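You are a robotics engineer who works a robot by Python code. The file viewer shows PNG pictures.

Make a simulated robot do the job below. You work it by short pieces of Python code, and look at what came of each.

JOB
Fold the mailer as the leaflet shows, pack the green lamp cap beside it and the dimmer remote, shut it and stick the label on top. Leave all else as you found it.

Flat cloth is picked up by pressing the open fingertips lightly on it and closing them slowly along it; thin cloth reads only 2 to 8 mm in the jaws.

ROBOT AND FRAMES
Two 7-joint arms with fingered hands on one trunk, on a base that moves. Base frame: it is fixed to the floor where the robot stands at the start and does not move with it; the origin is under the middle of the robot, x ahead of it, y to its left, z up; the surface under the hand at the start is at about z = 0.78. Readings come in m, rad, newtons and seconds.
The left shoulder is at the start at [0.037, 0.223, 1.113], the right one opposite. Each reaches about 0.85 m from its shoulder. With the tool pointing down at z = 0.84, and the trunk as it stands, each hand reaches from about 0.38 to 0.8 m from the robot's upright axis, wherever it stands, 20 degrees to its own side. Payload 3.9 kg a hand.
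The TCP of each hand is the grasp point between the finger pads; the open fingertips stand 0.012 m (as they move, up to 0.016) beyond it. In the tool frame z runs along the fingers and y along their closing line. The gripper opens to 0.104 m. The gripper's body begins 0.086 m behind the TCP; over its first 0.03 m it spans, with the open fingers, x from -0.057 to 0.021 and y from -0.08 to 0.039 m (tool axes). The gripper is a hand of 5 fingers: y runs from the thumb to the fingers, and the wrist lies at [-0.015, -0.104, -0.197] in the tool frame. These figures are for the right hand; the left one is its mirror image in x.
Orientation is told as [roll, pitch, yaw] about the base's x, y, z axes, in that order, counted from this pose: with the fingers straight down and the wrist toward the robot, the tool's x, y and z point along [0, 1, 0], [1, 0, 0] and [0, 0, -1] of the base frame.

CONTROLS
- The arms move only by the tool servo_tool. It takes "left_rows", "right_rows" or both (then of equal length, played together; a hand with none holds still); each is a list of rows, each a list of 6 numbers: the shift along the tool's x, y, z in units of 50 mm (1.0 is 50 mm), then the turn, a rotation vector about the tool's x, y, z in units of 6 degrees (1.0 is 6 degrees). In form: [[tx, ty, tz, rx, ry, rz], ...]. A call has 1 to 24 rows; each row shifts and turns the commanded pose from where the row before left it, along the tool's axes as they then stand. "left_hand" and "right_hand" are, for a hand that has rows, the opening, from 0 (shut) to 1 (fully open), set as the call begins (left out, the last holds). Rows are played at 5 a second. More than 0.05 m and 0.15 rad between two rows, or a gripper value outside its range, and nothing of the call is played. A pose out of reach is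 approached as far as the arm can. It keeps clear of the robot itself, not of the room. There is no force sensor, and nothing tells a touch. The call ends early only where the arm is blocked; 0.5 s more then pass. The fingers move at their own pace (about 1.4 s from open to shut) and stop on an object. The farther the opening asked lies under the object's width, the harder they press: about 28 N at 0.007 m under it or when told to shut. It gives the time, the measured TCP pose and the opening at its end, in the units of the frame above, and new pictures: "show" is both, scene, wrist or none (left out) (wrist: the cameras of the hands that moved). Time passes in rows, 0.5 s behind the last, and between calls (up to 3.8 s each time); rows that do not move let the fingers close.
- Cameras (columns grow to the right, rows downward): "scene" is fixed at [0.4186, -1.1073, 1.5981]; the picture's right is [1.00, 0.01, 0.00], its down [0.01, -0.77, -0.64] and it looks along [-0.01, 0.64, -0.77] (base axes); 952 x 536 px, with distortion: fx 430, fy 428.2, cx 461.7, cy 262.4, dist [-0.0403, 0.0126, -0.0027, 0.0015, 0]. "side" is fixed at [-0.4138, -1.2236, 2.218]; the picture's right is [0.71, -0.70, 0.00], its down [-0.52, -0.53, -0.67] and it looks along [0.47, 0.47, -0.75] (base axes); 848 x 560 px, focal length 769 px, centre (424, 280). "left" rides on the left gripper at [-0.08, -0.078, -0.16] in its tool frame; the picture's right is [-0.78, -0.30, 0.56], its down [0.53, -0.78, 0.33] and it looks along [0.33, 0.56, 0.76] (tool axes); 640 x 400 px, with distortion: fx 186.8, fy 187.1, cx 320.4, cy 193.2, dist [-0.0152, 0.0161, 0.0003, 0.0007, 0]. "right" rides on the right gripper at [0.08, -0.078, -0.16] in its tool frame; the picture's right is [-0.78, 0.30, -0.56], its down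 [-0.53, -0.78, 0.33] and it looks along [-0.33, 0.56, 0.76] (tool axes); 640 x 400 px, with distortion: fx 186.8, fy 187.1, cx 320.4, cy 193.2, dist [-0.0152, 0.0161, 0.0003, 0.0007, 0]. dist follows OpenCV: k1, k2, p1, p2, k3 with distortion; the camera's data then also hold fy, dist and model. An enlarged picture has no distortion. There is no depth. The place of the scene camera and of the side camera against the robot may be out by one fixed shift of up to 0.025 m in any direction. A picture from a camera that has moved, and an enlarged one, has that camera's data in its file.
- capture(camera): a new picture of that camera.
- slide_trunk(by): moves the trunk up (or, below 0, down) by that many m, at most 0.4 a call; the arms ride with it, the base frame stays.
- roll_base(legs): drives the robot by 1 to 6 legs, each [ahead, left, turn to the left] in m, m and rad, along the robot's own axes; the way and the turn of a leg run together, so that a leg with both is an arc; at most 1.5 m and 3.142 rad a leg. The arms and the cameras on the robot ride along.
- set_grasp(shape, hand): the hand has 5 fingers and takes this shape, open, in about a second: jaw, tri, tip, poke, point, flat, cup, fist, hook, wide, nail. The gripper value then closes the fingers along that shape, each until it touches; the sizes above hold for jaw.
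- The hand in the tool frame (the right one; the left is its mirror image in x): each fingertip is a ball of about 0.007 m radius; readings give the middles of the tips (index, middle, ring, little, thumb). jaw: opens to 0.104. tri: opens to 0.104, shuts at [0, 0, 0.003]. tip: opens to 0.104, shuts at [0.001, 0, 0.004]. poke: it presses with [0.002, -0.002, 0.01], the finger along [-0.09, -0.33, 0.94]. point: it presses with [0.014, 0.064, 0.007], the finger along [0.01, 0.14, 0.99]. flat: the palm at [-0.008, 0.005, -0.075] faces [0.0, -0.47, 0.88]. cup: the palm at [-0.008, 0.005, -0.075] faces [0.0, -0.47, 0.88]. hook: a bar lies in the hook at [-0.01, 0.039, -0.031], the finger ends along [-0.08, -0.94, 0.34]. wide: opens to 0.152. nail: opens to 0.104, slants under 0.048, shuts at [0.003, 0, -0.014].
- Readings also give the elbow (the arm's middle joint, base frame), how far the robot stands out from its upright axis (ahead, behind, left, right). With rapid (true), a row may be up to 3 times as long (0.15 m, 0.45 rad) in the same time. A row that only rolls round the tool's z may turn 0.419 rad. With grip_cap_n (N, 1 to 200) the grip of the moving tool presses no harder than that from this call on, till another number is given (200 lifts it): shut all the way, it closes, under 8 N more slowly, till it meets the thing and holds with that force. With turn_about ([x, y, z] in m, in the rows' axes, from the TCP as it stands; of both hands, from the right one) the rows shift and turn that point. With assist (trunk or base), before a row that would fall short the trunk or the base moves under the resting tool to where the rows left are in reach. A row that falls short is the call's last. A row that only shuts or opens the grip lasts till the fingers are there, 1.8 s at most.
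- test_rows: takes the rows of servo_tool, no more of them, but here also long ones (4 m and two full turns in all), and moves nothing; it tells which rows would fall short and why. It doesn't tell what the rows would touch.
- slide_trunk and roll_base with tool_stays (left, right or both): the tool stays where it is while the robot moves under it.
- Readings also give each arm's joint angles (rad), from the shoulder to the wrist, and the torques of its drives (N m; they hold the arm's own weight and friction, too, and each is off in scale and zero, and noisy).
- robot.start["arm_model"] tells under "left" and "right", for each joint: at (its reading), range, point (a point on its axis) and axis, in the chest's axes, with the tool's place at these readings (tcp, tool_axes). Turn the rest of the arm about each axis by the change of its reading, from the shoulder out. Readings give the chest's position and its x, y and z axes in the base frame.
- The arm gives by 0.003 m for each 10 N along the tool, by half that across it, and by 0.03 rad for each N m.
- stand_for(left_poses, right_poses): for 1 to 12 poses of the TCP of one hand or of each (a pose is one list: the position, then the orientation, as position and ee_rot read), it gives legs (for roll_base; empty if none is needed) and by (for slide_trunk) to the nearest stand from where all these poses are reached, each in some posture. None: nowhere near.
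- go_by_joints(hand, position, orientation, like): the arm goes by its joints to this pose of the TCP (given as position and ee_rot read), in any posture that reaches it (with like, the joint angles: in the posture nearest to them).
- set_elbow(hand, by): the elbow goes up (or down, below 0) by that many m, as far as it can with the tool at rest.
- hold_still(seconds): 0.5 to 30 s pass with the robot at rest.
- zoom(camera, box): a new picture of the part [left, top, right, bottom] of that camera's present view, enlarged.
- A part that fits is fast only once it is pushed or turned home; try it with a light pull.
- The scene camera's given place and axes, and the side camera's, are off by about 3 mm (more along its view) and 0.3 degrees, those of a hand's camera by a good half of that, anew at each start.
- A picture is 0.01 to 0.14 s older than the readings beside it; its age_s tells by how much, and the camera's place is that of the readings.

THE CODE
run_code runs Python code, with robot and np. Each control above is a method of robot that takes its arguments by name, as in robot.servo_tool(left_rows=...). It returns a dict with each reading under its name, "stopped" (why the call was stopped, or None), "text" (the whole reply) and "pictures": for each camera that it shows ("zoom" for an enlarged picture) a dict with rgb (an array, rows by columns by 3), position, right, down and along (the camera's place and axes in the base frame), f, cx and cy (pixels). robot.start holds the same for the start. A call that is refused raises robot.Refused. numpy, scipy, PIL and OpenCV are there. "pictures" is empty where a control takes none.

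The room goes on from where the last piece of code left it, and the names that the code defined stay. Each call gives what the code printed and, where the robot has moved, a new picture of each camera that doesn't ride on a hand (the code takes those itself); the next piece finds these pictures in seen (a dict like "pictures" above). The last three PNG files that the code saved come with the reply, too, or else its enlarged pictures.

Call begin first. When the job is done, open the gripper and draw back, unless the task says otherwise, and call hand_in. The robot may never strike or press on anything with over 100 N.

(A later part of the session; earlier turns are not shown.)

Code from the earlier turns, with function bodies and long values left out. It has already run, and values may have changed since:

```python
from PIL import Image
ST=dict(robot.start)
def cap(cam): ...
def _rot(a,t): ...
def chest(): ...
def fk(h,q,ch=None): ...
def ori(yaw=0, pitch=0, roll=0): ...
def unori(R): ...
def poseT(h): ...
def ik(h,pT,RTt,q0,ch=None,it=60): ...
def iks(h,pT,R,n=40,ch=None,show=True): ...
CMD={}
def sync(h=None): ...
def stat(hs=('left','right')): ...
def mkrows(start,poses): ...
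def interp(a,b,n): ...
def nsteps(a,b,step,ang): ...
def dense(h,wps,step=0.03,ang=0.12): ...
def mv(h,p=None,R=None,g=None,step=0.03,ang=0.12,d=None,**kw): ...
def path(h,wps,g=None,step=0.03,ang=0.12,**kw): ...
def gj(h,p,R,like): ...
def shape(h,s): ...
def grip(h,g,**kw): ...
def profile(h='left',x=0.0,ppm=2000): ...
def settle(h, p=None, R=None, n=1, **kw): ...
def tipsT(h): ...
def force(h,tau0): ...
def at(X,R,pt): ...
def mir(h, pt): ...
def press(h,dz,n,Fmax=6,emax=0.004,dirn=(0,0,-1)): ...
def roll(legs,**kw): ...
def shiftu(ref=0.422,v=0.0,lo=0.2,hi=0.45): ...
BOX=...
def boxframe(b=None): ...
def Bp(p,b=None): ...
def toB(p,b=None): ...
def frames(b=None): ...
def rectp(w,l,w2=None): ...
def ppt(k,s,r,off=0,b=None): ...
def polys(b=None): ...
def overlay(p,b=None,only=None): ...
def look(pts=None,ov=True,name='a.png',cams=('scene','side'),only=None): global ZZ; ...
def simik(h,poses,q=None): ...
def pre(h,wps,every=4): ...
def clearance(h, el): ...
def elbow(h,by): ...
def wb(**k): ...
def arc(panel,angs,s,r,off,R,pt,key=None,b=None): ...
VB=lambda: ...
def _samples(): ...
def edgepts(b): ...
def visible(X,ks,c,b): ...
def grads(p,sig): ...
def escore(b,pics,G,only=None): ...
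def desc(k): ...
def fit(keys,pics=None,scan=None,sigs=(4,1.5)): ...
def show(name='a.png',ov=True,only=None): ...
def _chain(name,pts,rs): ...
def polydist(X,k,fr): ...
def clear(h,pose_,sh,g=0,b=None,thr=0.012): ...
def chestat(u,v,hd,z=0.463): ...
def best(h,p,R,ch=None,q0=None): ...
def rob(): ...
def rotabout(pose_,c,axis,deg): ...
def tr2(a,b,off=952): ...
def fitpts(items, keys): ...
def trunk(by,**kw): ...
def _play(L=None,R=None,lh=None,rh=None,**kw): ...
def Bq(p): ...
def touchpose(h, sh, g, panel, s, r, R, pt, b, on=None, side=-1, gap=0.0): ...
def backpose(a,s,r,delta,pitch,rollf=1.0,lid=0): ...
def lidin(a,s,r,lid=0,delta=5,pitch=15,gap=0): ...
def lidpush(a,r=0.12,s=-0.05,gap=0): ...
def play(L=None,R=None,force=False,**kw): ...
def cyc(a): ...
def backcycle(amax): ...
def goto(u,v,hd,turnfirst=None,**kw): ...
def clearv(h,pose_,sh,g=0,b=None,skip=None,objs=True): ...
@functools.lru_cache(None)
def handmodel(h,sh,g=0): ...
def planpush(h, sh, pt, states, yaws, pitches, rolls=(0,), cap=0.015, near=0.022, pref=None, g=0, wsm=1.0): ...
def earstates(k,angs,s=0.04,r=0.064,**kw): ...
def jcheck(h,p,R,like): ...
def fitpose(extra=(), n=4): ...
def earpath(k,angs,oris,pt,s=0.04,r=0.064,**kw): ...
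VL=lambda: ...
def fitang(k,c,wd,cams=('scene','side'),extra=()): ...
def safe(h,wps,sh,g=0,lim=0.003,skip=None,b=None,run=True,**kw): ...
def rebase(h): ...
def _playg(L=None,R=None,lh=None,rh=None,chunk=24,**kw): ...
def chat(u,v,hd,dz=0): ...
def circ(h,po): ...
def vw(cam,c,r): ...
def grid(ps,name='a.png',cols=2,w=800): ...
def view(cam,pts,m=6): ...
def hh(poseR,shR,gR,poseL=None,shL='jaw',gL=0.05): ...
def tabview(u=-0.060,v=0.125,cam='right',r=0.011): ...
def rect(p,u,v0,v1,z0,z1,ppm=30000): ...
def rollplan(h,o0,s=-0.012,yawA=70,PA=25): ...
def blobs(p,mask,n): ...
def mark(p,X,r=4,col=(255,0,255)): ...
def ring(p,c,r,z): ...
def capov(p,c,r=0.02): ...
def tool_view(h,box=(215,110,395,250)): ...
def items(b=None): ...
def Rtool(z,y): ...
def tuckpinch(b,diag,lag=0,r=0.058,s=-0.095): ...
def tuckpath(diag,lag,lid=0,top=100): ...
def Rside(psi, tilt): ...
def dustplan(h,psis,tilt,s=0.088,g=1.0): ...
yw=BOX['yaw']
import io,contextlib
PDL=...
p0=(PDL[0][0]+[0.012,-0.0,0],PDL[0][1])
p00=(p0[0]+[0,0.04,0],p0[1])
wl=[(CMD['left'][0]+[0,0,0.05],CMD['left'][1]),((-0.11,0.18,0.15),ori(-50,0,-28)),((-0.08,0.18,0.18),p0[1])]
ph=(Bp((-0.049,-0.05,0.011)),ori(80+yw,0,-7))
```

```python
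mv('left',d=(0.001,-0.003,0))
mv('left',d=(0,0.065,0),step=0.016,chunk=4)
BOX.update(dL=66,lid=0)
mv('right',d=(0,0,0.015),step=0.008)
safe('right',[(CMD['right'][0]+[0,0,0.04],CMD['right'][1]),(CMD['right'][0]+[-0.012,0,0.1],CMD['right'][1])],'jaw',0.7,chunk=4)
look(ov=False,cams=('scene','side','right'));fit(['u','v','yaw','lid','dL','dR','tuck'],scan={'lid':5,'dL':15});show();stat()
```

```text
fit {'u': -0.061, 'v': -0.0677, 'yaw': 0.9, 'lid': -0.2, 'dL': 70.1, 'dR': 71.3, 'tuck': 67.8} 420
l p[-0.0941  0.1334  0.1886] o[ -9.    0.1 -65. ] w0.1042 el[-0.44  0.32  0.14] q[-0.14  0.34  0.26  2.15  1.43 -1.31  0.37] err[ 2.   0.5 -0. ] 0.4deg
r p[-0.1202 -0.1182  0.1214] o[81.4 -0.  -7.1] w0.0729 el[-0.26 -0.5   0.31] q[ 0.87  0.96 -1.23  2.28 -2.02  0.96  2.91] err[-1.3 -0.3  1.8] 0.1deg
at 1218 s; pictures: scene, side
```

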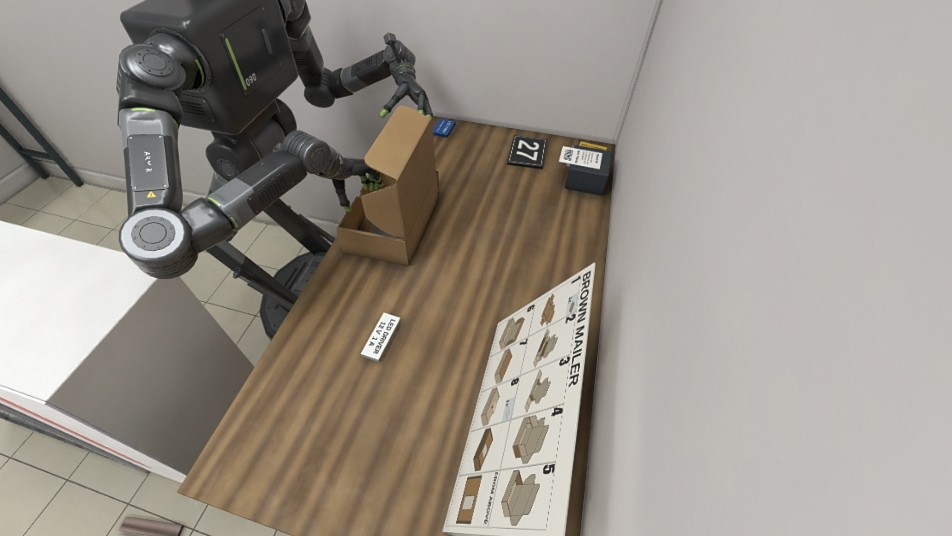

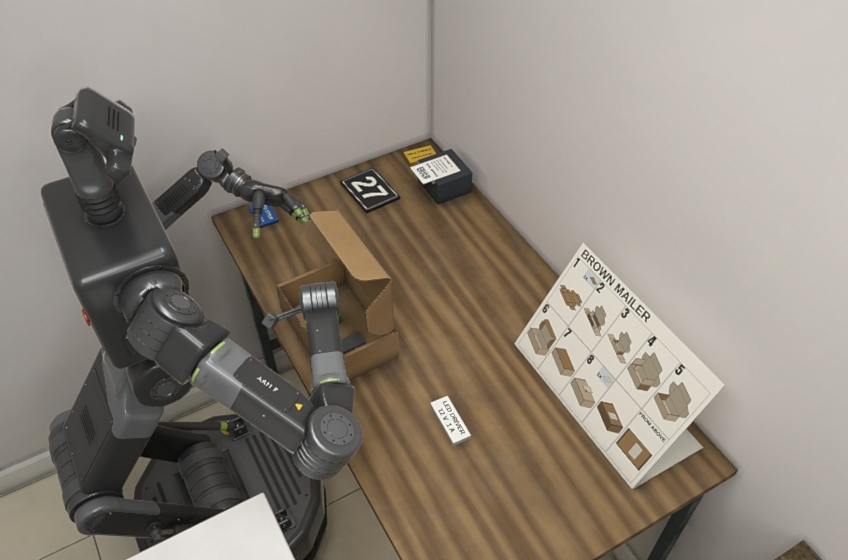

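```python
Image.fromarray(np.hstack([np.array(overlay(ZZ[c]).resize((700,int(700*ZZ[c]['rgb'].shape[0]/ZZ[c]['rgb'].shape[1]))).crop((0,0,700,480))) for c in ZZ])).save('a.png')
items()
def sideclamp(h,th,g=0.5,al=48,be=0,s=0.128,fi=91,b=None):
    sg=1 if h=='right' else -1;k='dR' if sg>0 else 'dL'
    b=dict(b or BOX,lid=th,**{k:fi});Fr=frames(b);o,a,d,n=Fr['lid'];ai=sg*a
    A=np.radians(al);y=ai*np.cos(A)-n*np.sin(A);z=ai*np.sin(A)+n*np.cos(A)
    Bb=np.radians(be);z=z*np.cos(Bb)-d*np.sin(Bb)   # be>0: wrist toward the lid's free end
    R=Rtool(z,y);nm,P,rad=handmodel(h,'jaw',g);th_=np.char.startswith(nm,'thumb');X=P@R.T
    p=o+s*d-0.122*ai
    Xt=X[th_][-1];p=p-d*(Xt@d)
    # fingers touch the lid's outer face, thumb touches the flap's outer face
    p=p+n*(-0.001-((X[~th_]@n+rad[~th_])[((X[~th_]@ai)>-0.01)]).max())
    o2,a2,d2,n2=Fr[k];p=p+ai*(-0.001-((p+X[th_]-o2)@n2+rad[th_]).max())
    return (p,R),b,((p+X[th_][-1]-o2)@np.c_[a2,d2]).round(3)
for h in('right','left'):
  for al,be in((48,0),(40,0),(48,20),(40,20)):
    print(h,al,be)
    for th in(5,35,60):
        po,b,sr=sideclamp(h,th,0.5,al,be);print('  ',th,po[0].round(3),sr,clear(h,po,'jaw',0.5,b,thr=0.012))
        if th!=35: best(h,*po)
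```

```text
right 48 0
   5 [-0.001 -0.176  0.216] [0.128 0.039] lid/index_tip:-1 dR/thumb_tip:-1
right [ 1.19  0.82 -1.69  1.14  0.03  1.34  2.54] el [-0.2  -0.47  0.35] m0.46
right [ 0.57  0.17  0.25  1.14  1.63 -1.97  0.06] el [-0.23 -0.3   0.18] m0.03
   35 [-0.06  -0.177  0.186] [0.128 0.039] lid/index_tip:-1 dR/thumb_tip:-1
   60 [-0.093 -0.178  0.14 ] [0.128 0.039] lid/index_tip:-1 dR/thumb_tip:-1
right [ 0.61  1.02 -1.06  1.56 -0.39  1.14  1.73] el [-0.31 -0.51  0.29] m0.87
right [ 0.23  0.13  0.34  1.56  1.64 -1.99 -0.84] el [-0.33 -0.29  0.13] m0.02
right 40 0
   5 [ 0.002 -0.173  0.216] [0.128 0.032] lid/index_tip:-1 dR/thumb_tip:-1
right [ 1.23  0.7  -1.74  0.97 -0.    1.52  2.56] el [-0.17 -0.44  0.35] m0.44
right [ 1.54  0.54 -2.52  0.97  0.59  1.61  2.26] el [-0.13 -0.4   0.41] m0.04
   35 [-0.058 -0.174  0.188] [0.128 0.032] lid/index_tip:-1 dR/thumb_tip:-1
   60 [-0.091 -0.175  0.143] [0.128 0.032] lid/index_tip:-1 dR/thumb_tip:-1
right [ 0.66  1.   -1.04  1.59 -0.56  1.15  1.88] el [-0.29 -0.51  0.3 ] m0.86
right [ 1.67  0.86 -2.54  1.59  0.38  1.09  1.16] el [-0.2  -0.48  0.45] m0.03
right 48 20
   5 [ 0.    -0.176  0.217] [0.128 0.037] lid/index_tip:-1 dR/thumb_tip:-1
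right [ 0.56  0.3   0.08  1.36  1.59 -1.85 -0.02] el [-0.24 -0.34  0.19] m0.16
right [ 1.74  0.77 -2.45  1.36  0.35  1.12  2.16] el [-0.18 -0.46  0.47] m0.12
   35 [-0.06  -0.177  0.187] [0.128 0.037] lid/index_tip:-1 dR/thumb_tip:-1
   60 [-0.093 -0.178  0.142] [0.128 0.037] lid/index_tip:-1 dR/thumb_tip:-1
right [ 0.53  1.21 -1.07  1.85 -0.31  0.73  1.46] el [-0.35 -0.54  0.33] m0.66
right [ 0.14  1.05 -0.53  1.85 -0.7   0.85  1.77] el [-0.38 -0.52  0.27] m0.66
right 40 20
   5 [ 0.004 -0.173  0.217] [0.128 0.03 ] lid/index_tip:-1 dR/thumb_tip:-1
right [ 1.7   0.68 -2.41  1.21  0.28  1.27  2.2 ] el [-0.16 -0.44  0.46] m0.16
right [ 0.67  0.25  0.08  1.21  1.53 -1.99 -0.1 ] el [-0.21 -0.32  0.2 ] m0.02
   35 [-0.057 -0.174  0.189] [0.128 0.03 ] lid/index_tip:-1 dR/thumb_tip:-1
   60 [-0.091 -0.175  0.145] [0.128 0.03 ] lid/index_tip:-1 dR/thumb_tip:-1
right [ 0.51  1.17 -0.94  1.88 -0.64  0.76  1.76] el [-0.34 -0.54  0.32] m0.63
right [ 0.77  1.22 -1.27  1.88 -0.46  0.7   1.61] el [-0.32 -0.54  0.35] m0.63
left 48 0
   5 [-0.005  0.043  0.216] [0.128 0.039] lid/index_tip:-1 dL/thumb_tip:-1
left [ 1.26  0.72 -1.81  1.32  0.16  1.05  2.46] el [-0.17  0.41  0.35] m0.54
left [ 0.51 -0.05  0.26  1.31  1.46 -1.87  0.11] el [-0.24  0.19  0.16] m0.13
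   35 [-0.064  0.042  0.186] [0.128 0.039] lid/index_tip:-1 dL/thumb_tip:-1
   60 [-0.096  0.041  0.14 ] [0.128 0.039] lid/index_tip:-1 dL/thumb_tip:-1
left [ 1.32  0.87 -2.09  1.71  0.35  0.8   1.17] el [-0.2   0.44  0.37] m0.48
left [ 0.17 -0.12  0.28  1.71  1.42 -1.91 -0.82] el [-0.35  0.17  0.12] m0.10
left 40 0
   5 [-0.001  0.04   0.216] [0.128 0.032] lid/index_tip:-1 dL/thumb_tip:-1
left [ 1.29  0.61 -1.84  1.15  0.11  1.23  2.52] el [-0.15  0.38  0.36] m0.48
left [ 0.6  -0.02  0.18  1.15  1.49 -1.93  0.06] el [-0.22  0.2   0.18] m0.07
   35 [-0.061  0.039  0.188] [0.128 0.032] lid/index_tip:-1 dL/thumb_tip:-1
   60 [-0.095  0.038  0.143] [0.128 0.032] lid/index_tip:-1 dL/thumb_tip:-1
left [ 1.56  0.77 -2.33  1.72  0.43  0.78  1.17] el [-0.17  0.42  0.42] m0.24
left [ 0.21  0.01  0.12  1.72  1.44 -1.84 -0.74] el [-0.33  0.21  0.12] m0.17
left 48 20
   5 [-0.004  0.043  0.217] [0.128 0.037] lid/index_tip:-1 dL/thumb_tip:-1
left [ 0.51  0.16 -0.03  1.51  1.48 -1.68  0.09] el [-0.25  0.26  0.17] m0.33
left [ 1.73  0.66 -2.38  1.51  0.47  0.85  2.12] el [-0.15  0.4   0.47] m0.18
   35 [-0.063  0.042  0.187] [0.128 0.037] lid/index_tip:-1 dL/thumb_tip:-1
   60 [-0.096  0.041  0.142] [0.128 0.037] lid/index_tip:-1 dL/thumb_tip:-1
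left [ 0.26  0.89 -0.72  1.99 -1.04  0.58  2.05] el [-0.35  0.45  0.23] m0.52
left [-0.02  0.03  0.13  1.99  1.4  -1.53 -0.9 ] el [-0.41  0.22  0.11] m0.43
left 40 20
   5 [0.    0.04  0.217] [0.128 0.03 ] lid/index_tip:-1 dL/thumb_tip:-1
left [ 1.72  0.57 -2.39  1.36  0.39  1.01  2.19] el [-0.13  0.37  0.46] m0.18
left [ 0.61  0.03  0.09  1.36  1.34 -1.91 -0.  ] el [-0.22  0.21  0.18] m0.10
   35 [-0.06   0.039  0.189] [0.128 0.03 ] lid/index_tip:-1 dL/thumb_tip:-1
   60 [-0.095  0.038  0.145] [0.128 0.03 ] lid/index_tip:-1 dL/thumb_tip:-1
left [ 1.16  1.04 -1.76  2.01 -0.23  0.3   1.48] el [-0.25  0.48  0.36] m0.50
left [ 0.07 -0.06  0.16  2.01  1.23 -1.73 -0.87] el [-0.38  0.19  0.12] m0.28
at 1218 s; pictures: none, as the robot has not moved
```

```python
def SCp(h,th,fi=93,out=0,back=0):
    po,b,_=sideclamp(h,th,0.5,48,20,fi=fi);o,a,d,n=frames(b)['lid'];sg=1 if h=='right' else -1
    return (po[0]-sg*a*out-n*back,po[1])
ar=[(CMD['right'][0]+[-0.03,-0.02,0.02],ori(70,0,0)),((-0.13,-0.26,0.16),ori(55,0,30)),((-0.06,-0.27,0.2),SCp('right',0)[1]),SCp('right',0,out=0.07,back=0.012),SCp('right',0,out=0.018,back=0.008)]
al_=[((-0.07,0.14,0.2),SCp('left',0)[1]),SCp('left',0,out=0.07,back=0.012),SCp('left',0,out=0.018,back=0.008)]
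for h,w in(('right',ar),('left',al_)):
    pre(h,w+[SCp(h,t) for t in range(0,63,10)],every=5)
    print([round(clearv(h,x,'jaw',0.5)*1000) for x in dense(h,w,0.02,0.1)])
```

```text
0 [ 0.72  0.99 -1.06  2.33 -2.02  1.04  2.98] e0.002 el [-0.28 -0.5   0.3 ] wr [-0.16 -0.23  0.33]
1 [ 0.38  0.88 -0.64  2.39 -2.04  1.28  2.98] e0.002 el [-0.32 -0.49  0.25] wr [-0.17 -0.24  0.34]
5 [ 0.25  1.14 -0.38  2.08 -1.38  1.2   2.8 ] e0.000 el [-0.37 -0.53  0.31] wr [-0.11 -0.38  0.33]
10 [ 0.4   0.98 -0.39  1.57 -0.99  1.47  2.85] e0.000 el [-0.33 -0.51  0.28] wr [-0.03 -0.46  0.28]
15 [ 0.78  0.7  -0.53  1.05 -1.    1.64  2.94] e0.000 el [-0.23 -0.44  0.27] wr [ 0.08 -0.46  0.27]
20 [ 0.71  0.83 -0.72  1.44 -0.87  1.27  2.86] e0.000 el [-0.26 -0.47  0.27] wr [ 0.03 -0.39  0.28]
25 [ 0.4   0.95 -0.56  1.73 -0.87  1.05  2.44] e0.000 el [-0.33 -0.5   0.27] wr [-0.05 -0.39  0.26]
30 [ 0.06  0.94 -0.36  1.85 -0.86  0.93  1.88] e0.000 el [-0.39 -0.5   0.25] wr [-0.11 -0.39  0.21]
[29, 34, 39, 43, 34, 16, 5, 0, 9, 21, 15, 14, 15, 15, 17, 18, 19, 22, 23, 24, 25, 26, 28, 14, 8, 5]
0 [-0.07  0.38  0.23  2.07  1.51 -1.37  0.33] e0.000 el [-0.42  0.33  0.14] wr [-0.14  0.34  0.26]
5 [ 0.38  0.43 -0.01  1.57  1.75 -1.69  0.11] e0.000 el [-0.29  0.34  0.17] wr [-0.    0.35  0.26]
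10 [ 0.59  0.29 -0.16  1.38  1.63 -1.61  0.12] e0.000 el [-0.23  0.29  0.19] wr [0.06 0.27 0.27]
15 [ 0.38  0.29 -0.13  1.72  1.56 -1.48 -0.08] e0.000 el [-0.29  0.3   0.15] wr [-0.01  0.25  0.27]
20 [ 0.12  0.28 -0.07  1.94  1.52 -1.36 -0.52] e0.000 el [-0.36  0.3   0.13] wr [-0.09  0.25  0.24]
23 [-0.03  0.26 -0.03  1.99  1.53 -1.29 -0.87] e0.000 el [-0.41  0.29  0.12] wr [-0.12  0.25  0.21]
[31, 29, 28, 27, 26, 25, 25, 25, 26, 26, 28, 14, 8, 4]
at 1218 s; pictures: none, as the robot has not moved
```

```python
grip('right',0.5)
safe('right',[(CMD['right'][0]+[-0.025,-0.03,0.01],ori(90,0,-4)),((-0.14,-0.29,0.15),ori(90,0,0))],'jaw',0.5,chunk=4)
stat(('right',))
ar=[((-0.08,-0.29,0.19),SCp('right',25)[1]),((-0.04,-0.27,0.21),SCp('right',10)[1]),SCp('right',5,out=0.07,back=0.02),SCp('right',0,out=0.018,back=0.008)]
pre('right',ar+[SCp('right',t) for t in range(0,63,10)],every=4)
print([round(clearv('right',x,'jaw',0.5)*1000) for x in dense('right',ar,0.02,0.1)])
```

```text
r p[-0.1429 -0.2919  0.1498] o[89.8  0.1 -0.1] w0.0520 el[-0.37 -0.57  0.41] q[ 0.84  1.45 -1.11  2.13 -1.21  1.02  2.04] err[-2.9 -1.9 -0.2] 0.2deg
0 [ 0.84  1.42 -1.11  2.04 -1.11  1.05  2.02] e0.000 el [-0.36 -0.56  0.4 ] wr [-0.11 -0.41  0.34]
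4 [ 0.82  1.34 -1.09  1.77 -0.76  1.15  2.05] e0.000 el [-0.35 -0.56  0.39] wr [-0.07 -0.46  0.31]
8 [ 0.76  1.28 -1.09  1.56 -0.47  1.21  2.16] e0.000 el [-0.34 -0.55  0.37] wr [-0.06 -0.49  0.27]
12 [ 0.91  1.11 -1.14  1.37 -0.48  1.31  2.55] e0.000 el [-0.29 -0.53  0.35] wr [ 0.   -0.48  0.27]
16 [ 1.04  0.87 -1.19  1.15 -0.54  1.35  2.74] e0.000 el [-0.22 -0.48  0.33] wr [ 0.07 -0.43  0.28]
20 [ 0.97  0.94 -1.17  1.43 -0.57  1.12  2.68] e0.000 el [-0.25 -0.5   0.33] wr [ 0.03 -0.39  0.28]
24 [ 0.78  1.09 -1.08  1.68 -0.56  0.93  2.33] e0.000 el [-0.3  -0.52  0.33] wr [-0.03 -0.39  0.27]
28 [ 0.53  1.16 -0.96  1.83 -0.49  0.78  1.84] e0.000 el [-0.34 -0.54  0.32] wr [-0.09 -0.39  0.23]
30 [ 0.39  1.17 -0.88  1.85 -0.44  0.75  1.56] e0.000 el [-0.36 -0.54  0.31] wr [-0.11 -0.39  0.21]
[37, 33, 33, 35, 35, 35, 36, 36, 36, 38, 40, 43, 34, 30, 29, 28, 27, 26, 26, 12, 7, 5]
at 1222 s; pictures: scene, side
```

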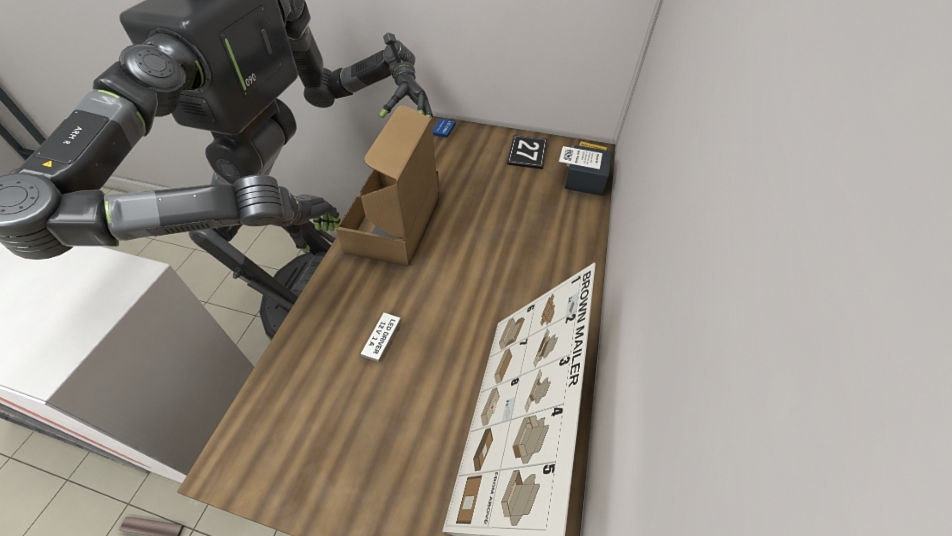

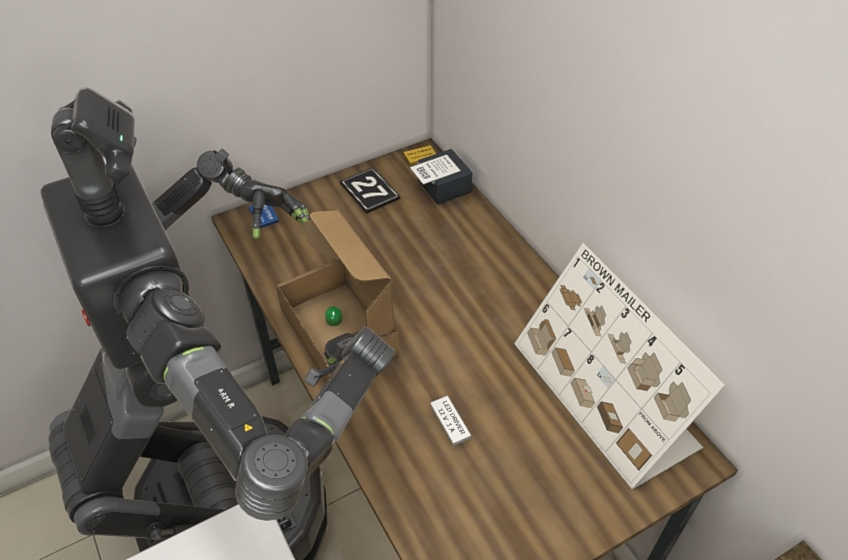

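```python
pin=vw('side',(0,0,0.05),0.15)
grip('left',0.5)
safe('left',al_,'jaw',0.5,chunk=4,lim=0.002)
safe('right',ar,'jaw',0.5,chunk=4,lim=0.002)
stat()
look(ov=False,cams=('scene','side'));fitpose();fit(['lid','dR','dL','tuck']);show()
grid([pin,cap('left'),cap('right')],'b.png',3,600)
for h in('left','right'):
    o,a,d,n=frames()['lid'];print(h,((tipsT(h)-o)@np.c_[a,d,n]*1000).round(1))
```

```text
l p[0.0173 0.0607 0.2164] o[-41.6   0.6 -69.6] w0.0520 el[-0.23  0.29  0.19] q[ 0.59  0.28 -0.15  1.37  1.64 -1.62  0.11] err[ 2.   0.8 -2.3] 0.6deg
r p[ 0.0221 -0.1929  0.2166] o[43.1  0.7 69.4] w0.0520 el[-0.22 -0.47  0.33] q[ 1.07  0.85 -1.25  1.2  -0.52  1.28  2.79] err[ 2.7 -0.2 -2.1] 0.2deg
pose {'u': -0.0619, 'v': -0.0682, 'yaw': 1.3} 336
fit {'lid': -0.0, 'dR': 74.3, 'dL': 64.9, 'tuck': 66.2} 353
left [[ 99.9 130.6 -19.2]
 [104.1 114.4 -23.7]
 [110.4 100.7 -31.2]
 [122.   91.  -41.9]
 [147.5 125.1  27.1]]
right [[ -99.9  130.3  -18.9]
 [-104.5  115.   -24.3]
 [-110.9  100.8  -30.1]
 [-122.    91.5  -43.4]
 [-147.1  126.5   28.3]]
at 1236 s; pictures: scene, side, a.png, b.png
```

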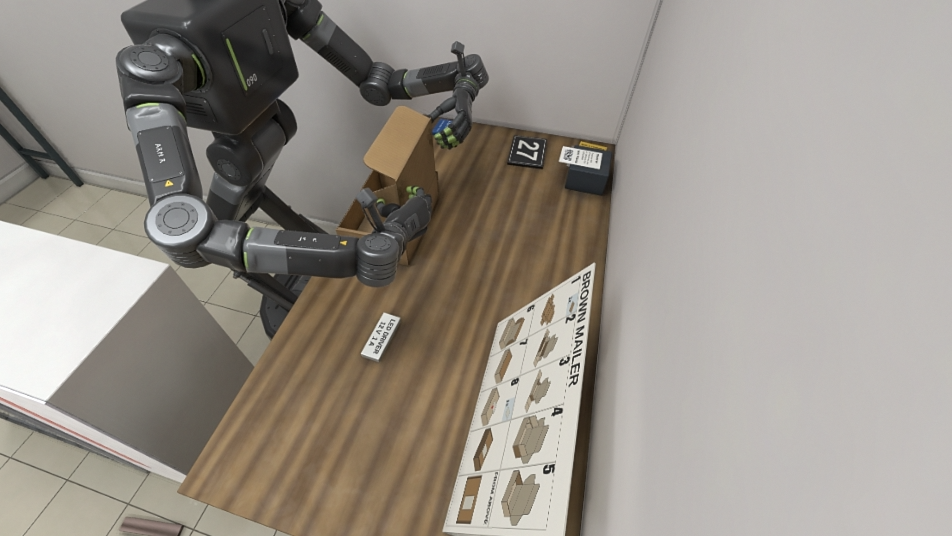

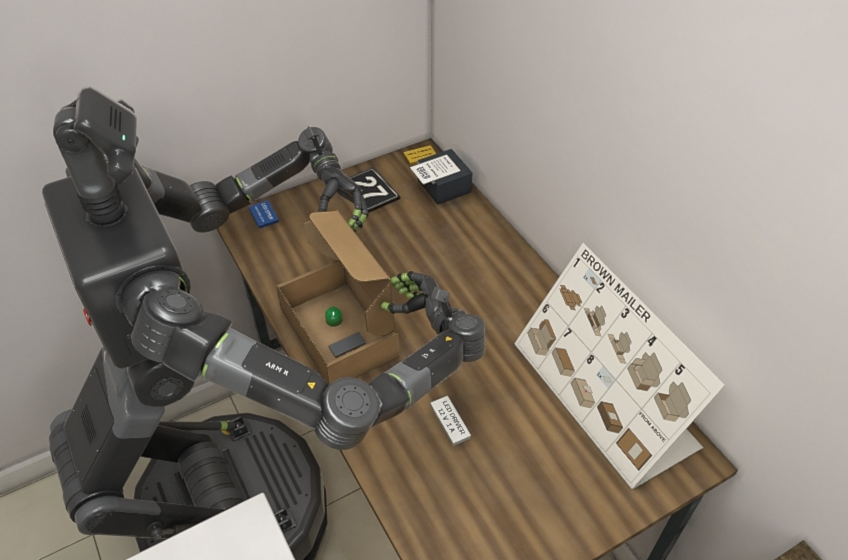

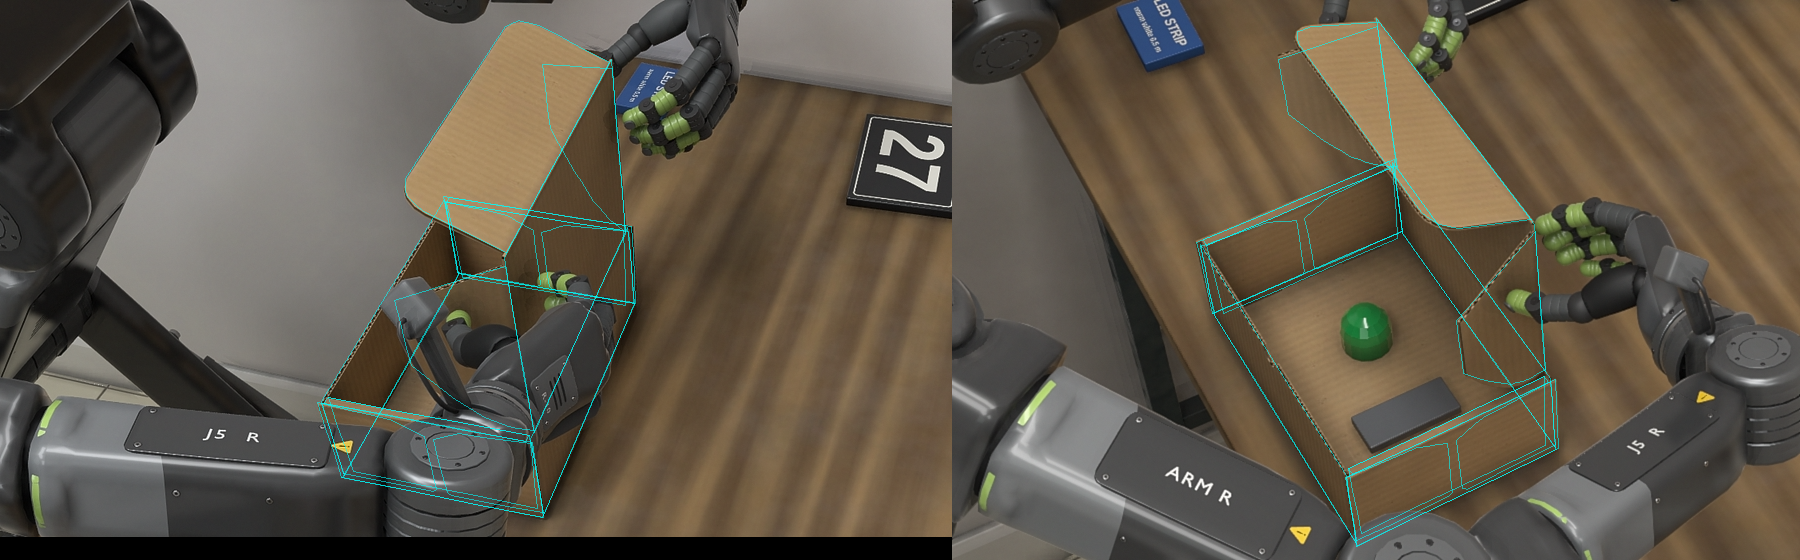

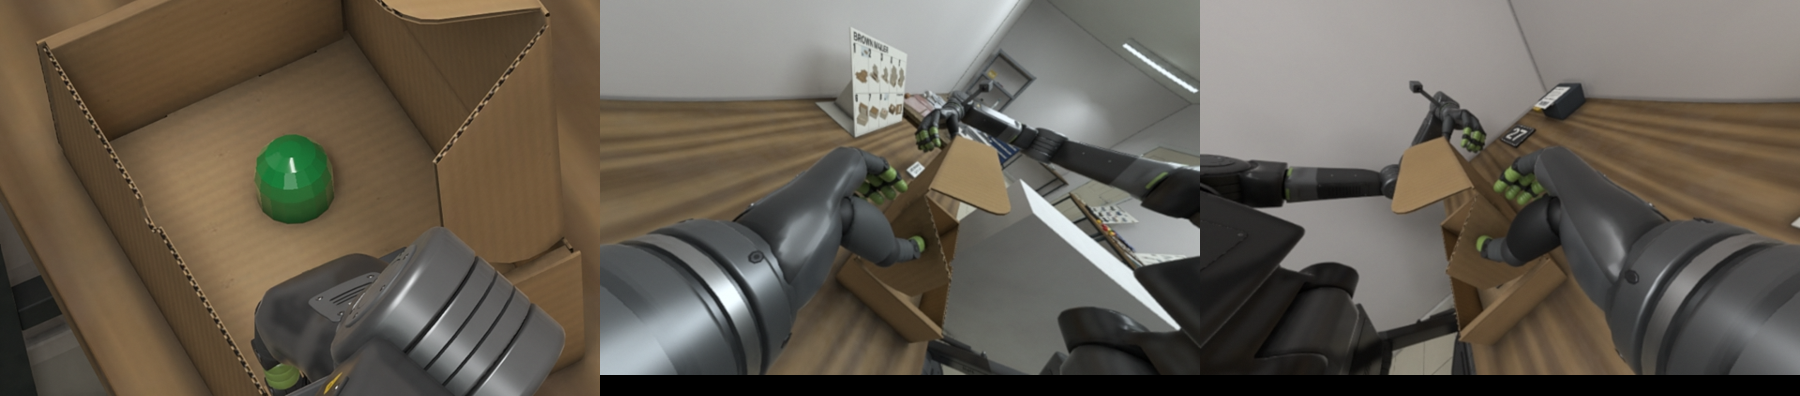

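```python
def both(wl,wr,step=0.01,ang=0.06,**kw):
    L=dense('left',wl,step,ang);R=dense('right',wr,step,ang);n=max(len(L),len(R))
    rs=lambda X:[X[min(len(X)-1,int(np.ceil((i+1)*len(X)/n))-1)] for i in range(n)]
    return play(L=rs(L),R=rs(R),**kw)
def lidtips():
    o,a,d,n=frames()['lid']
    for h in('left','right'): print(h,((tipsT(h)[[0,4]]-o)@np.c_[a,d,n]*1000).round(1).tolist())
both([SCp('left',0,out=0.012),SCp('left',3)],[SCp('right',0,out=0.012),SCp('right',3)],step=0.006)
both([SCp('left',t) for t in(7,11,15)],[SCp('right',t) for t in(7,11,15)],chunk=4)
stat()
BOX.update(lid=14,dL=92,dR=92);look(ov=False);fit(['u','v','yaw','lid'],scan={'lid':6});show();lidtips()
def flapview(name='b.png'):
    ps=[]
    for h,k in(('left','dL'),('right','dR')):
        sg=1 if h=='left' else -1
        ps.append(view(h,np.vstack([polys()[k],Bp((-0.0865,sg*0.13,0.09)),Bp((0.0865,sg*0.13,0.09))]),10))
    grid(ps,name,2,800)
flapview()
```

```text
l p[-0.0254  0.0417  0.2106] o[-42.3  11.9 -59.6] w0.0524 el[-0.28  0.29  0.16] q[ 0.42  0.29 -0.13  1.66  1.59 -1.52 -0.02] err[1.3 0.7 0.2] 0.7deg
r p[-0.0204 -0.1767  0.2089] o[44.5 11.9 59.2] w0.0521 el[-0.26 -0.51  0.34] q[ 0.96  0.99 -1.19  1.52 -0.55  1.06  2.59] err[ 1.4 -1.  -1.5] 0.2deg
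fit {'u': -0.0693, 'v': -0.0697, 'yaw': 2.0, 'lid': 11.8} 289
left [[82.7, 131.3, -10.0], [131.4, 123.3, 36.4]]
right [[-82.1, 129.6, -7.8], [-129.7, 122.3, 39.8]]
at 1239 s; pictures: scene, side, a.png, b.png
```

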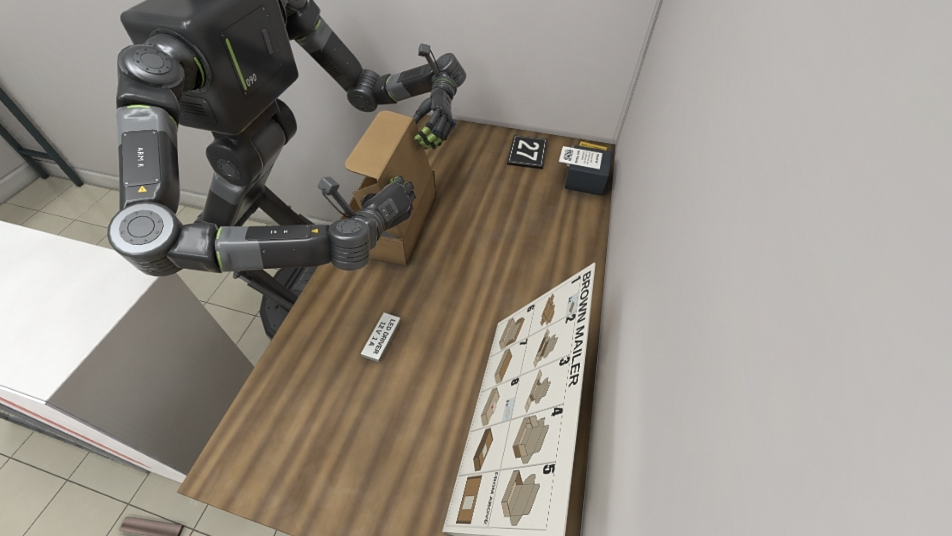

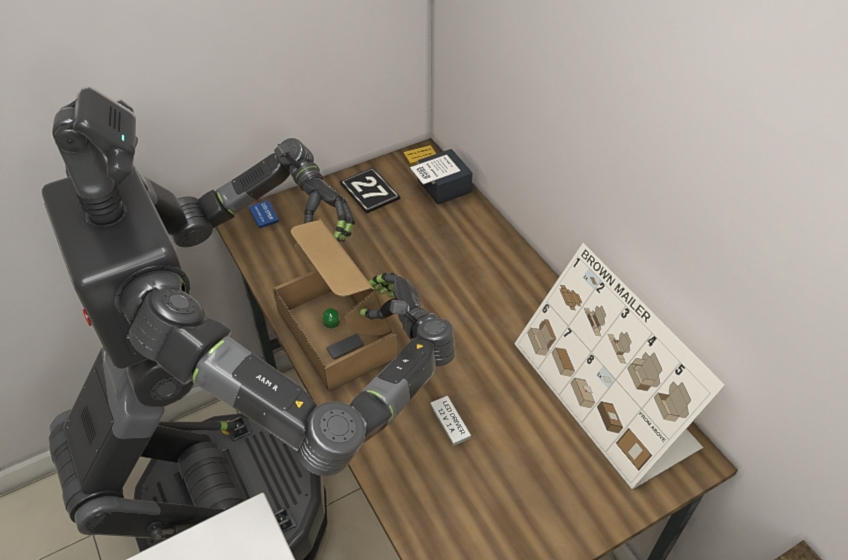

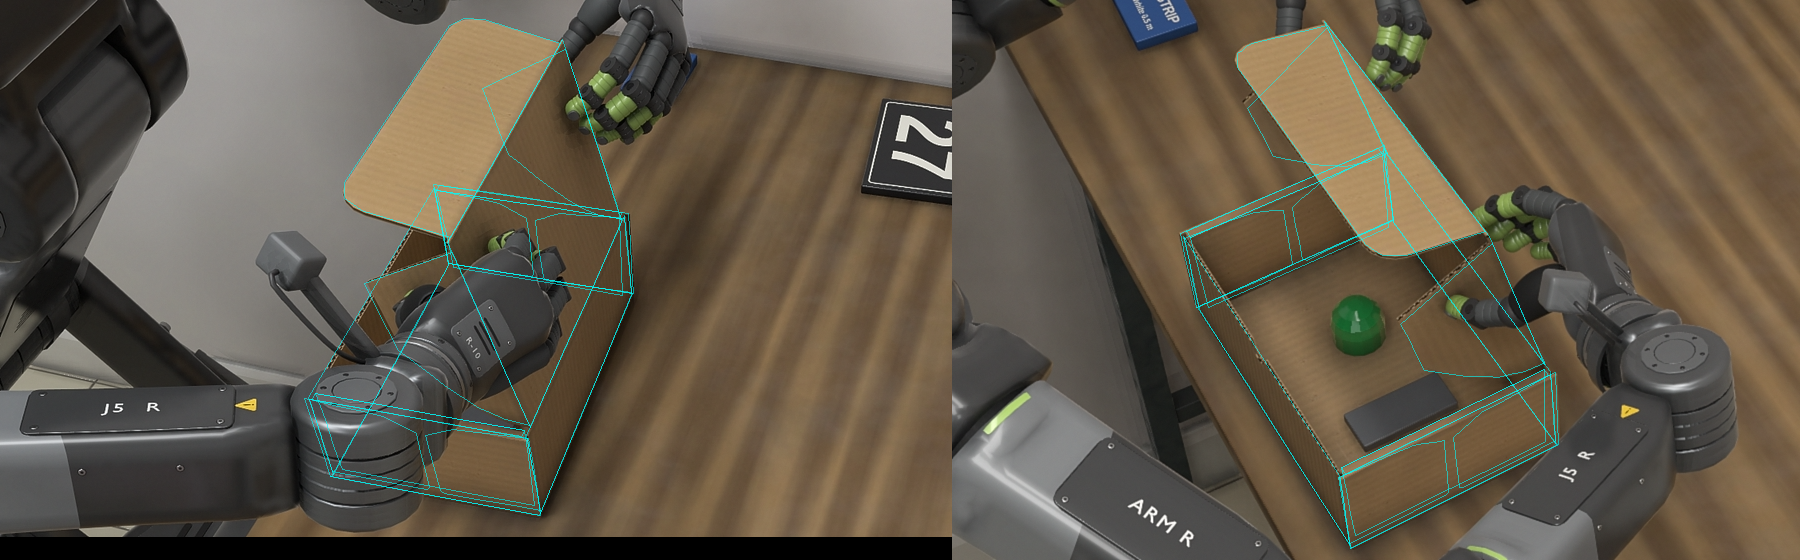

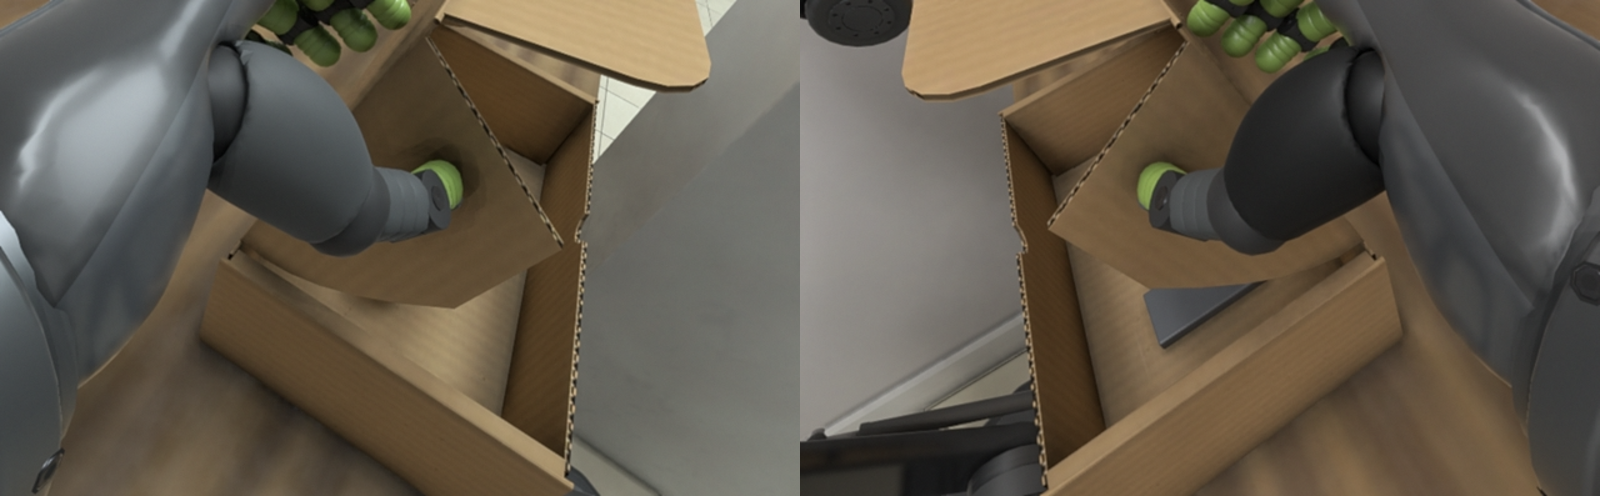

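```python
def SCp(h,th,s=0.128,out=0,back=0,fi=93):
    po,b,_=sideclamp(h,th,0.5,48,20,s=s,fi=fi);o,a,d,n=frames(b)['lid'];sg=1 if h=='right' else -1
    return (po[0]-sg*a*out-n*back,po[1])
def lower(ths,ss,out=-0.002):
    both([SCp('left',t,s,out) for t,s in zip(ths,ss)],[SCp('right',t,s,out) for t,s in zip(ths,ss)],chunk=5,step=0.008)
    BOX.update(lid=ths[-1]-1);look(ov=False);fit(['u','v','yaw','lid'],scan={'lid':6});fit(['dR','dL']);show();lidtips();flapview();stat()
lower([13,18,24,30],[.123,.1215,.120,.1185])
```

```text
fit {'u': -0.0697, 'v': -0.0678, 'yaw': 1.8, 'lid': 28.8} 230
fit {'dR': 93.3, 'dL': 91.9} 237
left [[76.9, 123.3, -5.5], [124.8, 117.7, 42.2]]
right [[-81.9, 123.9, -5.1], [-129.6, 117.9, 41.8]]
l p[-0.0602  0.0362  0.1861] o[-44.7  22.7 -48.4] w0.0524 el[-0.32  0.29  0.14] q[ 0.24  0.28 -0.08  1.84  1.53 -1.43 -0.25] err[-0.1 -0.8  0.2] 0.6deg
r p[-0.0534 -0.1755  0.1862] o[48.4 22.4 48.1] w0.0526 el[-0.29 -0.52  0.33] q[ 0.81  1.08 -1.12  1.67 -0.55  0.93  2.29] err[-0.9 -0.   0.3] 0.2deg
at 1242 s; pictures: scene, side, a.png, b.png
```

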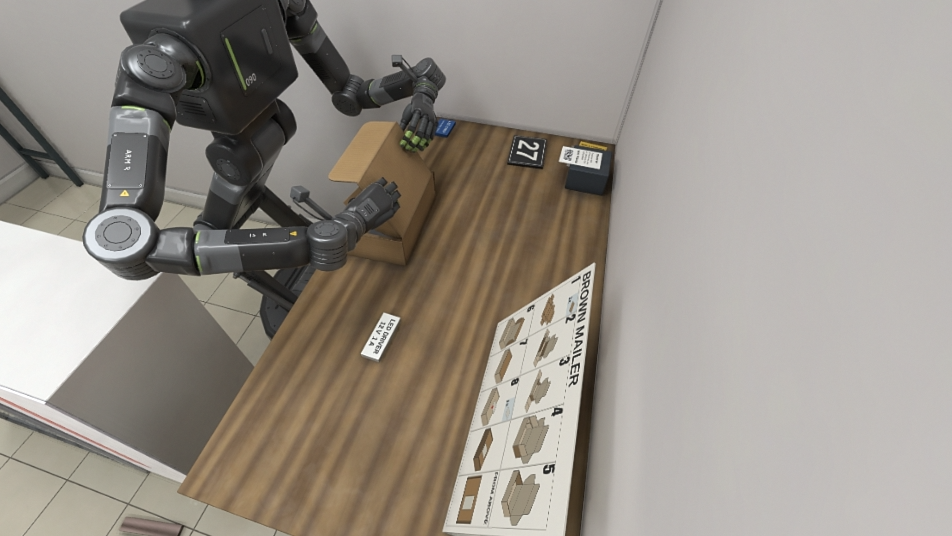

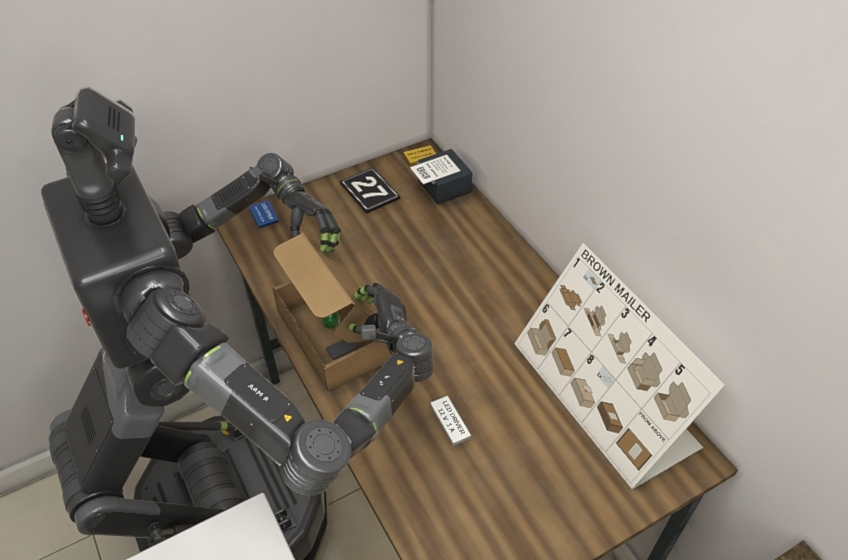

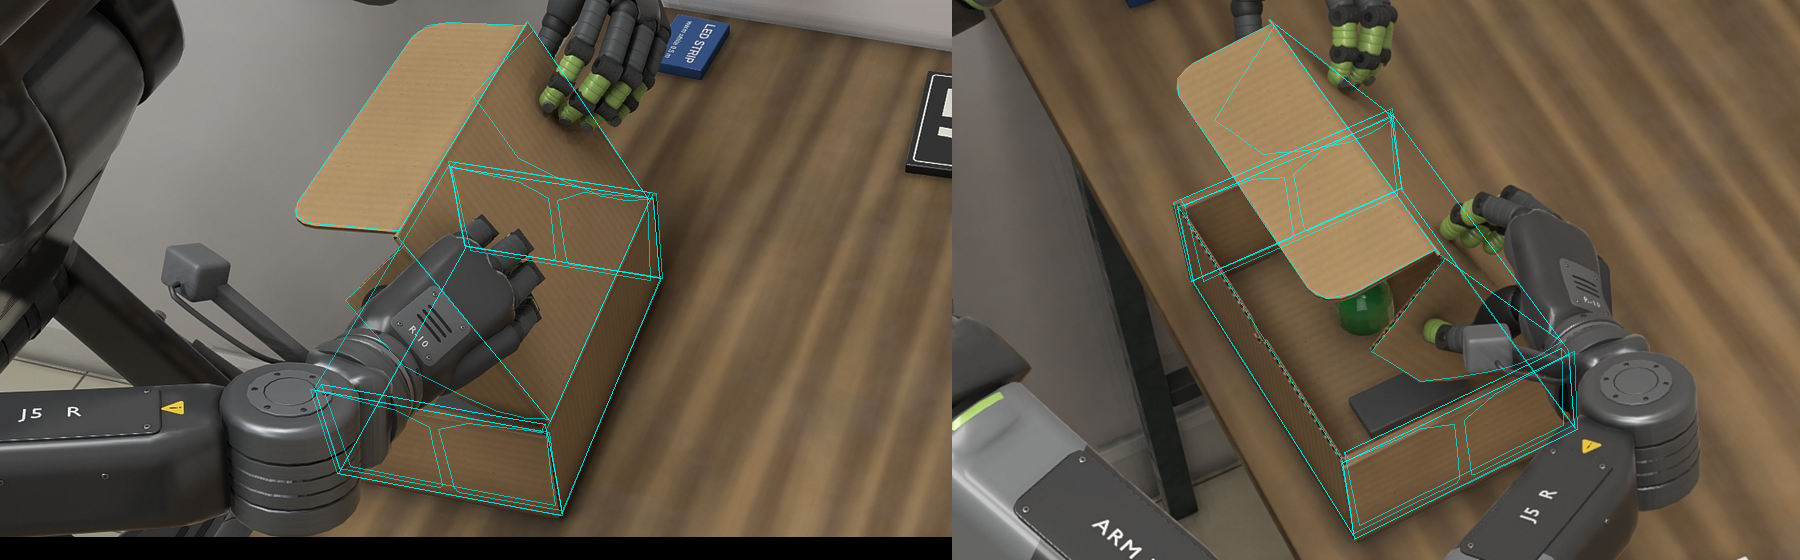

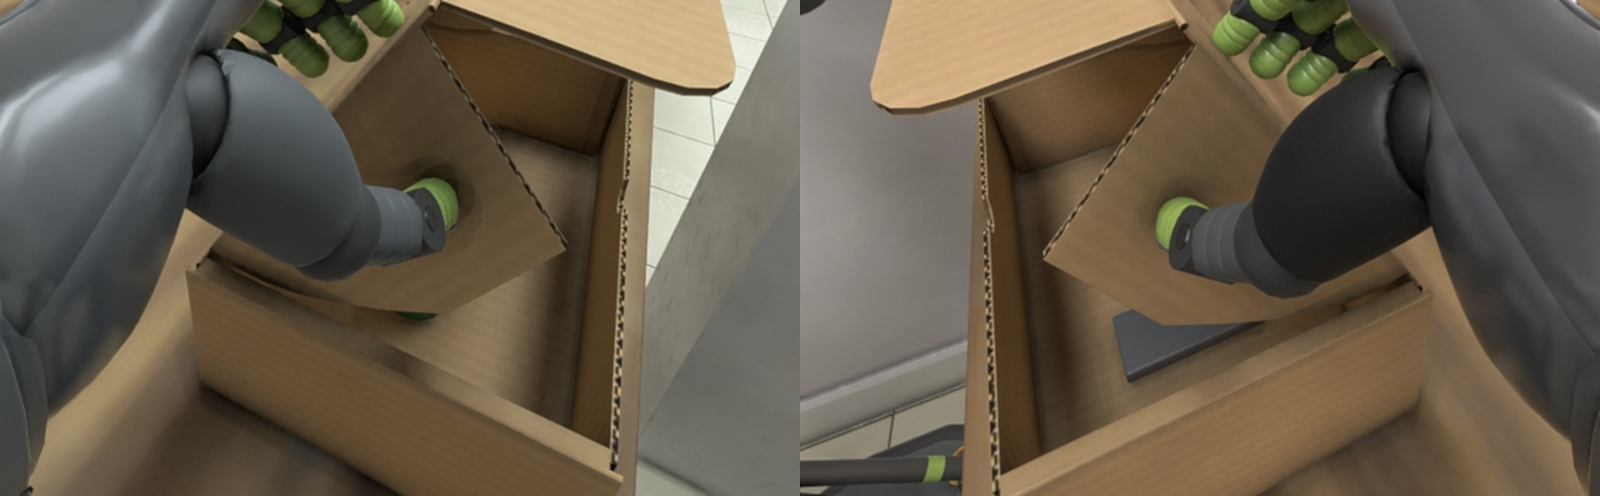

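```python
def centre():
    o,a,d,n=frames()['lid'];m=np.mean([(tipsT(h)[4]-o)@a for h in('left','right')]);BOX['v']+=m;print('recentre',round(m*1000,1))
centre();BOX['yaw']=2.0
lower([35,41,47],[.118,.1175,.117])
```

```text
recentre -2.4
fit {'u': -0.0709, 'v': -0.0684, 'yaw': 1.5, 'lid': 45.4} 197
fit {'dR': 93.9, 'dL': 89.1} 197
left [[78.7, 122.1, -5.9], [125.8, 116.6, 42.2]]
right [[-80.9, 120.4, -5.9], [-128.9, 115.4, 41.9]]
l p[-0.0844  0.036   0.1607] o[-51.8  33.3 -33.3] w0.0520 el[-0.38  0.29  0.13] q[ 0.08  0.27 -0.05  1.96  1.5  -1.34 -0.57] err[-0.2  0.2  1. ] 0.4deg
r p[-0.0776 -0.1766  0.1596] o[55.  33.5 33.6] w0.0521 el[-0.33 -0.54  0.32] q[ 0.6   1.15 -1.02  1.79 -0.49  0.81  1.89] err[-0.9  0.2 -0.1] 0.4deg
at 1244 s; pictures: scene, side, a.png, b.png
```

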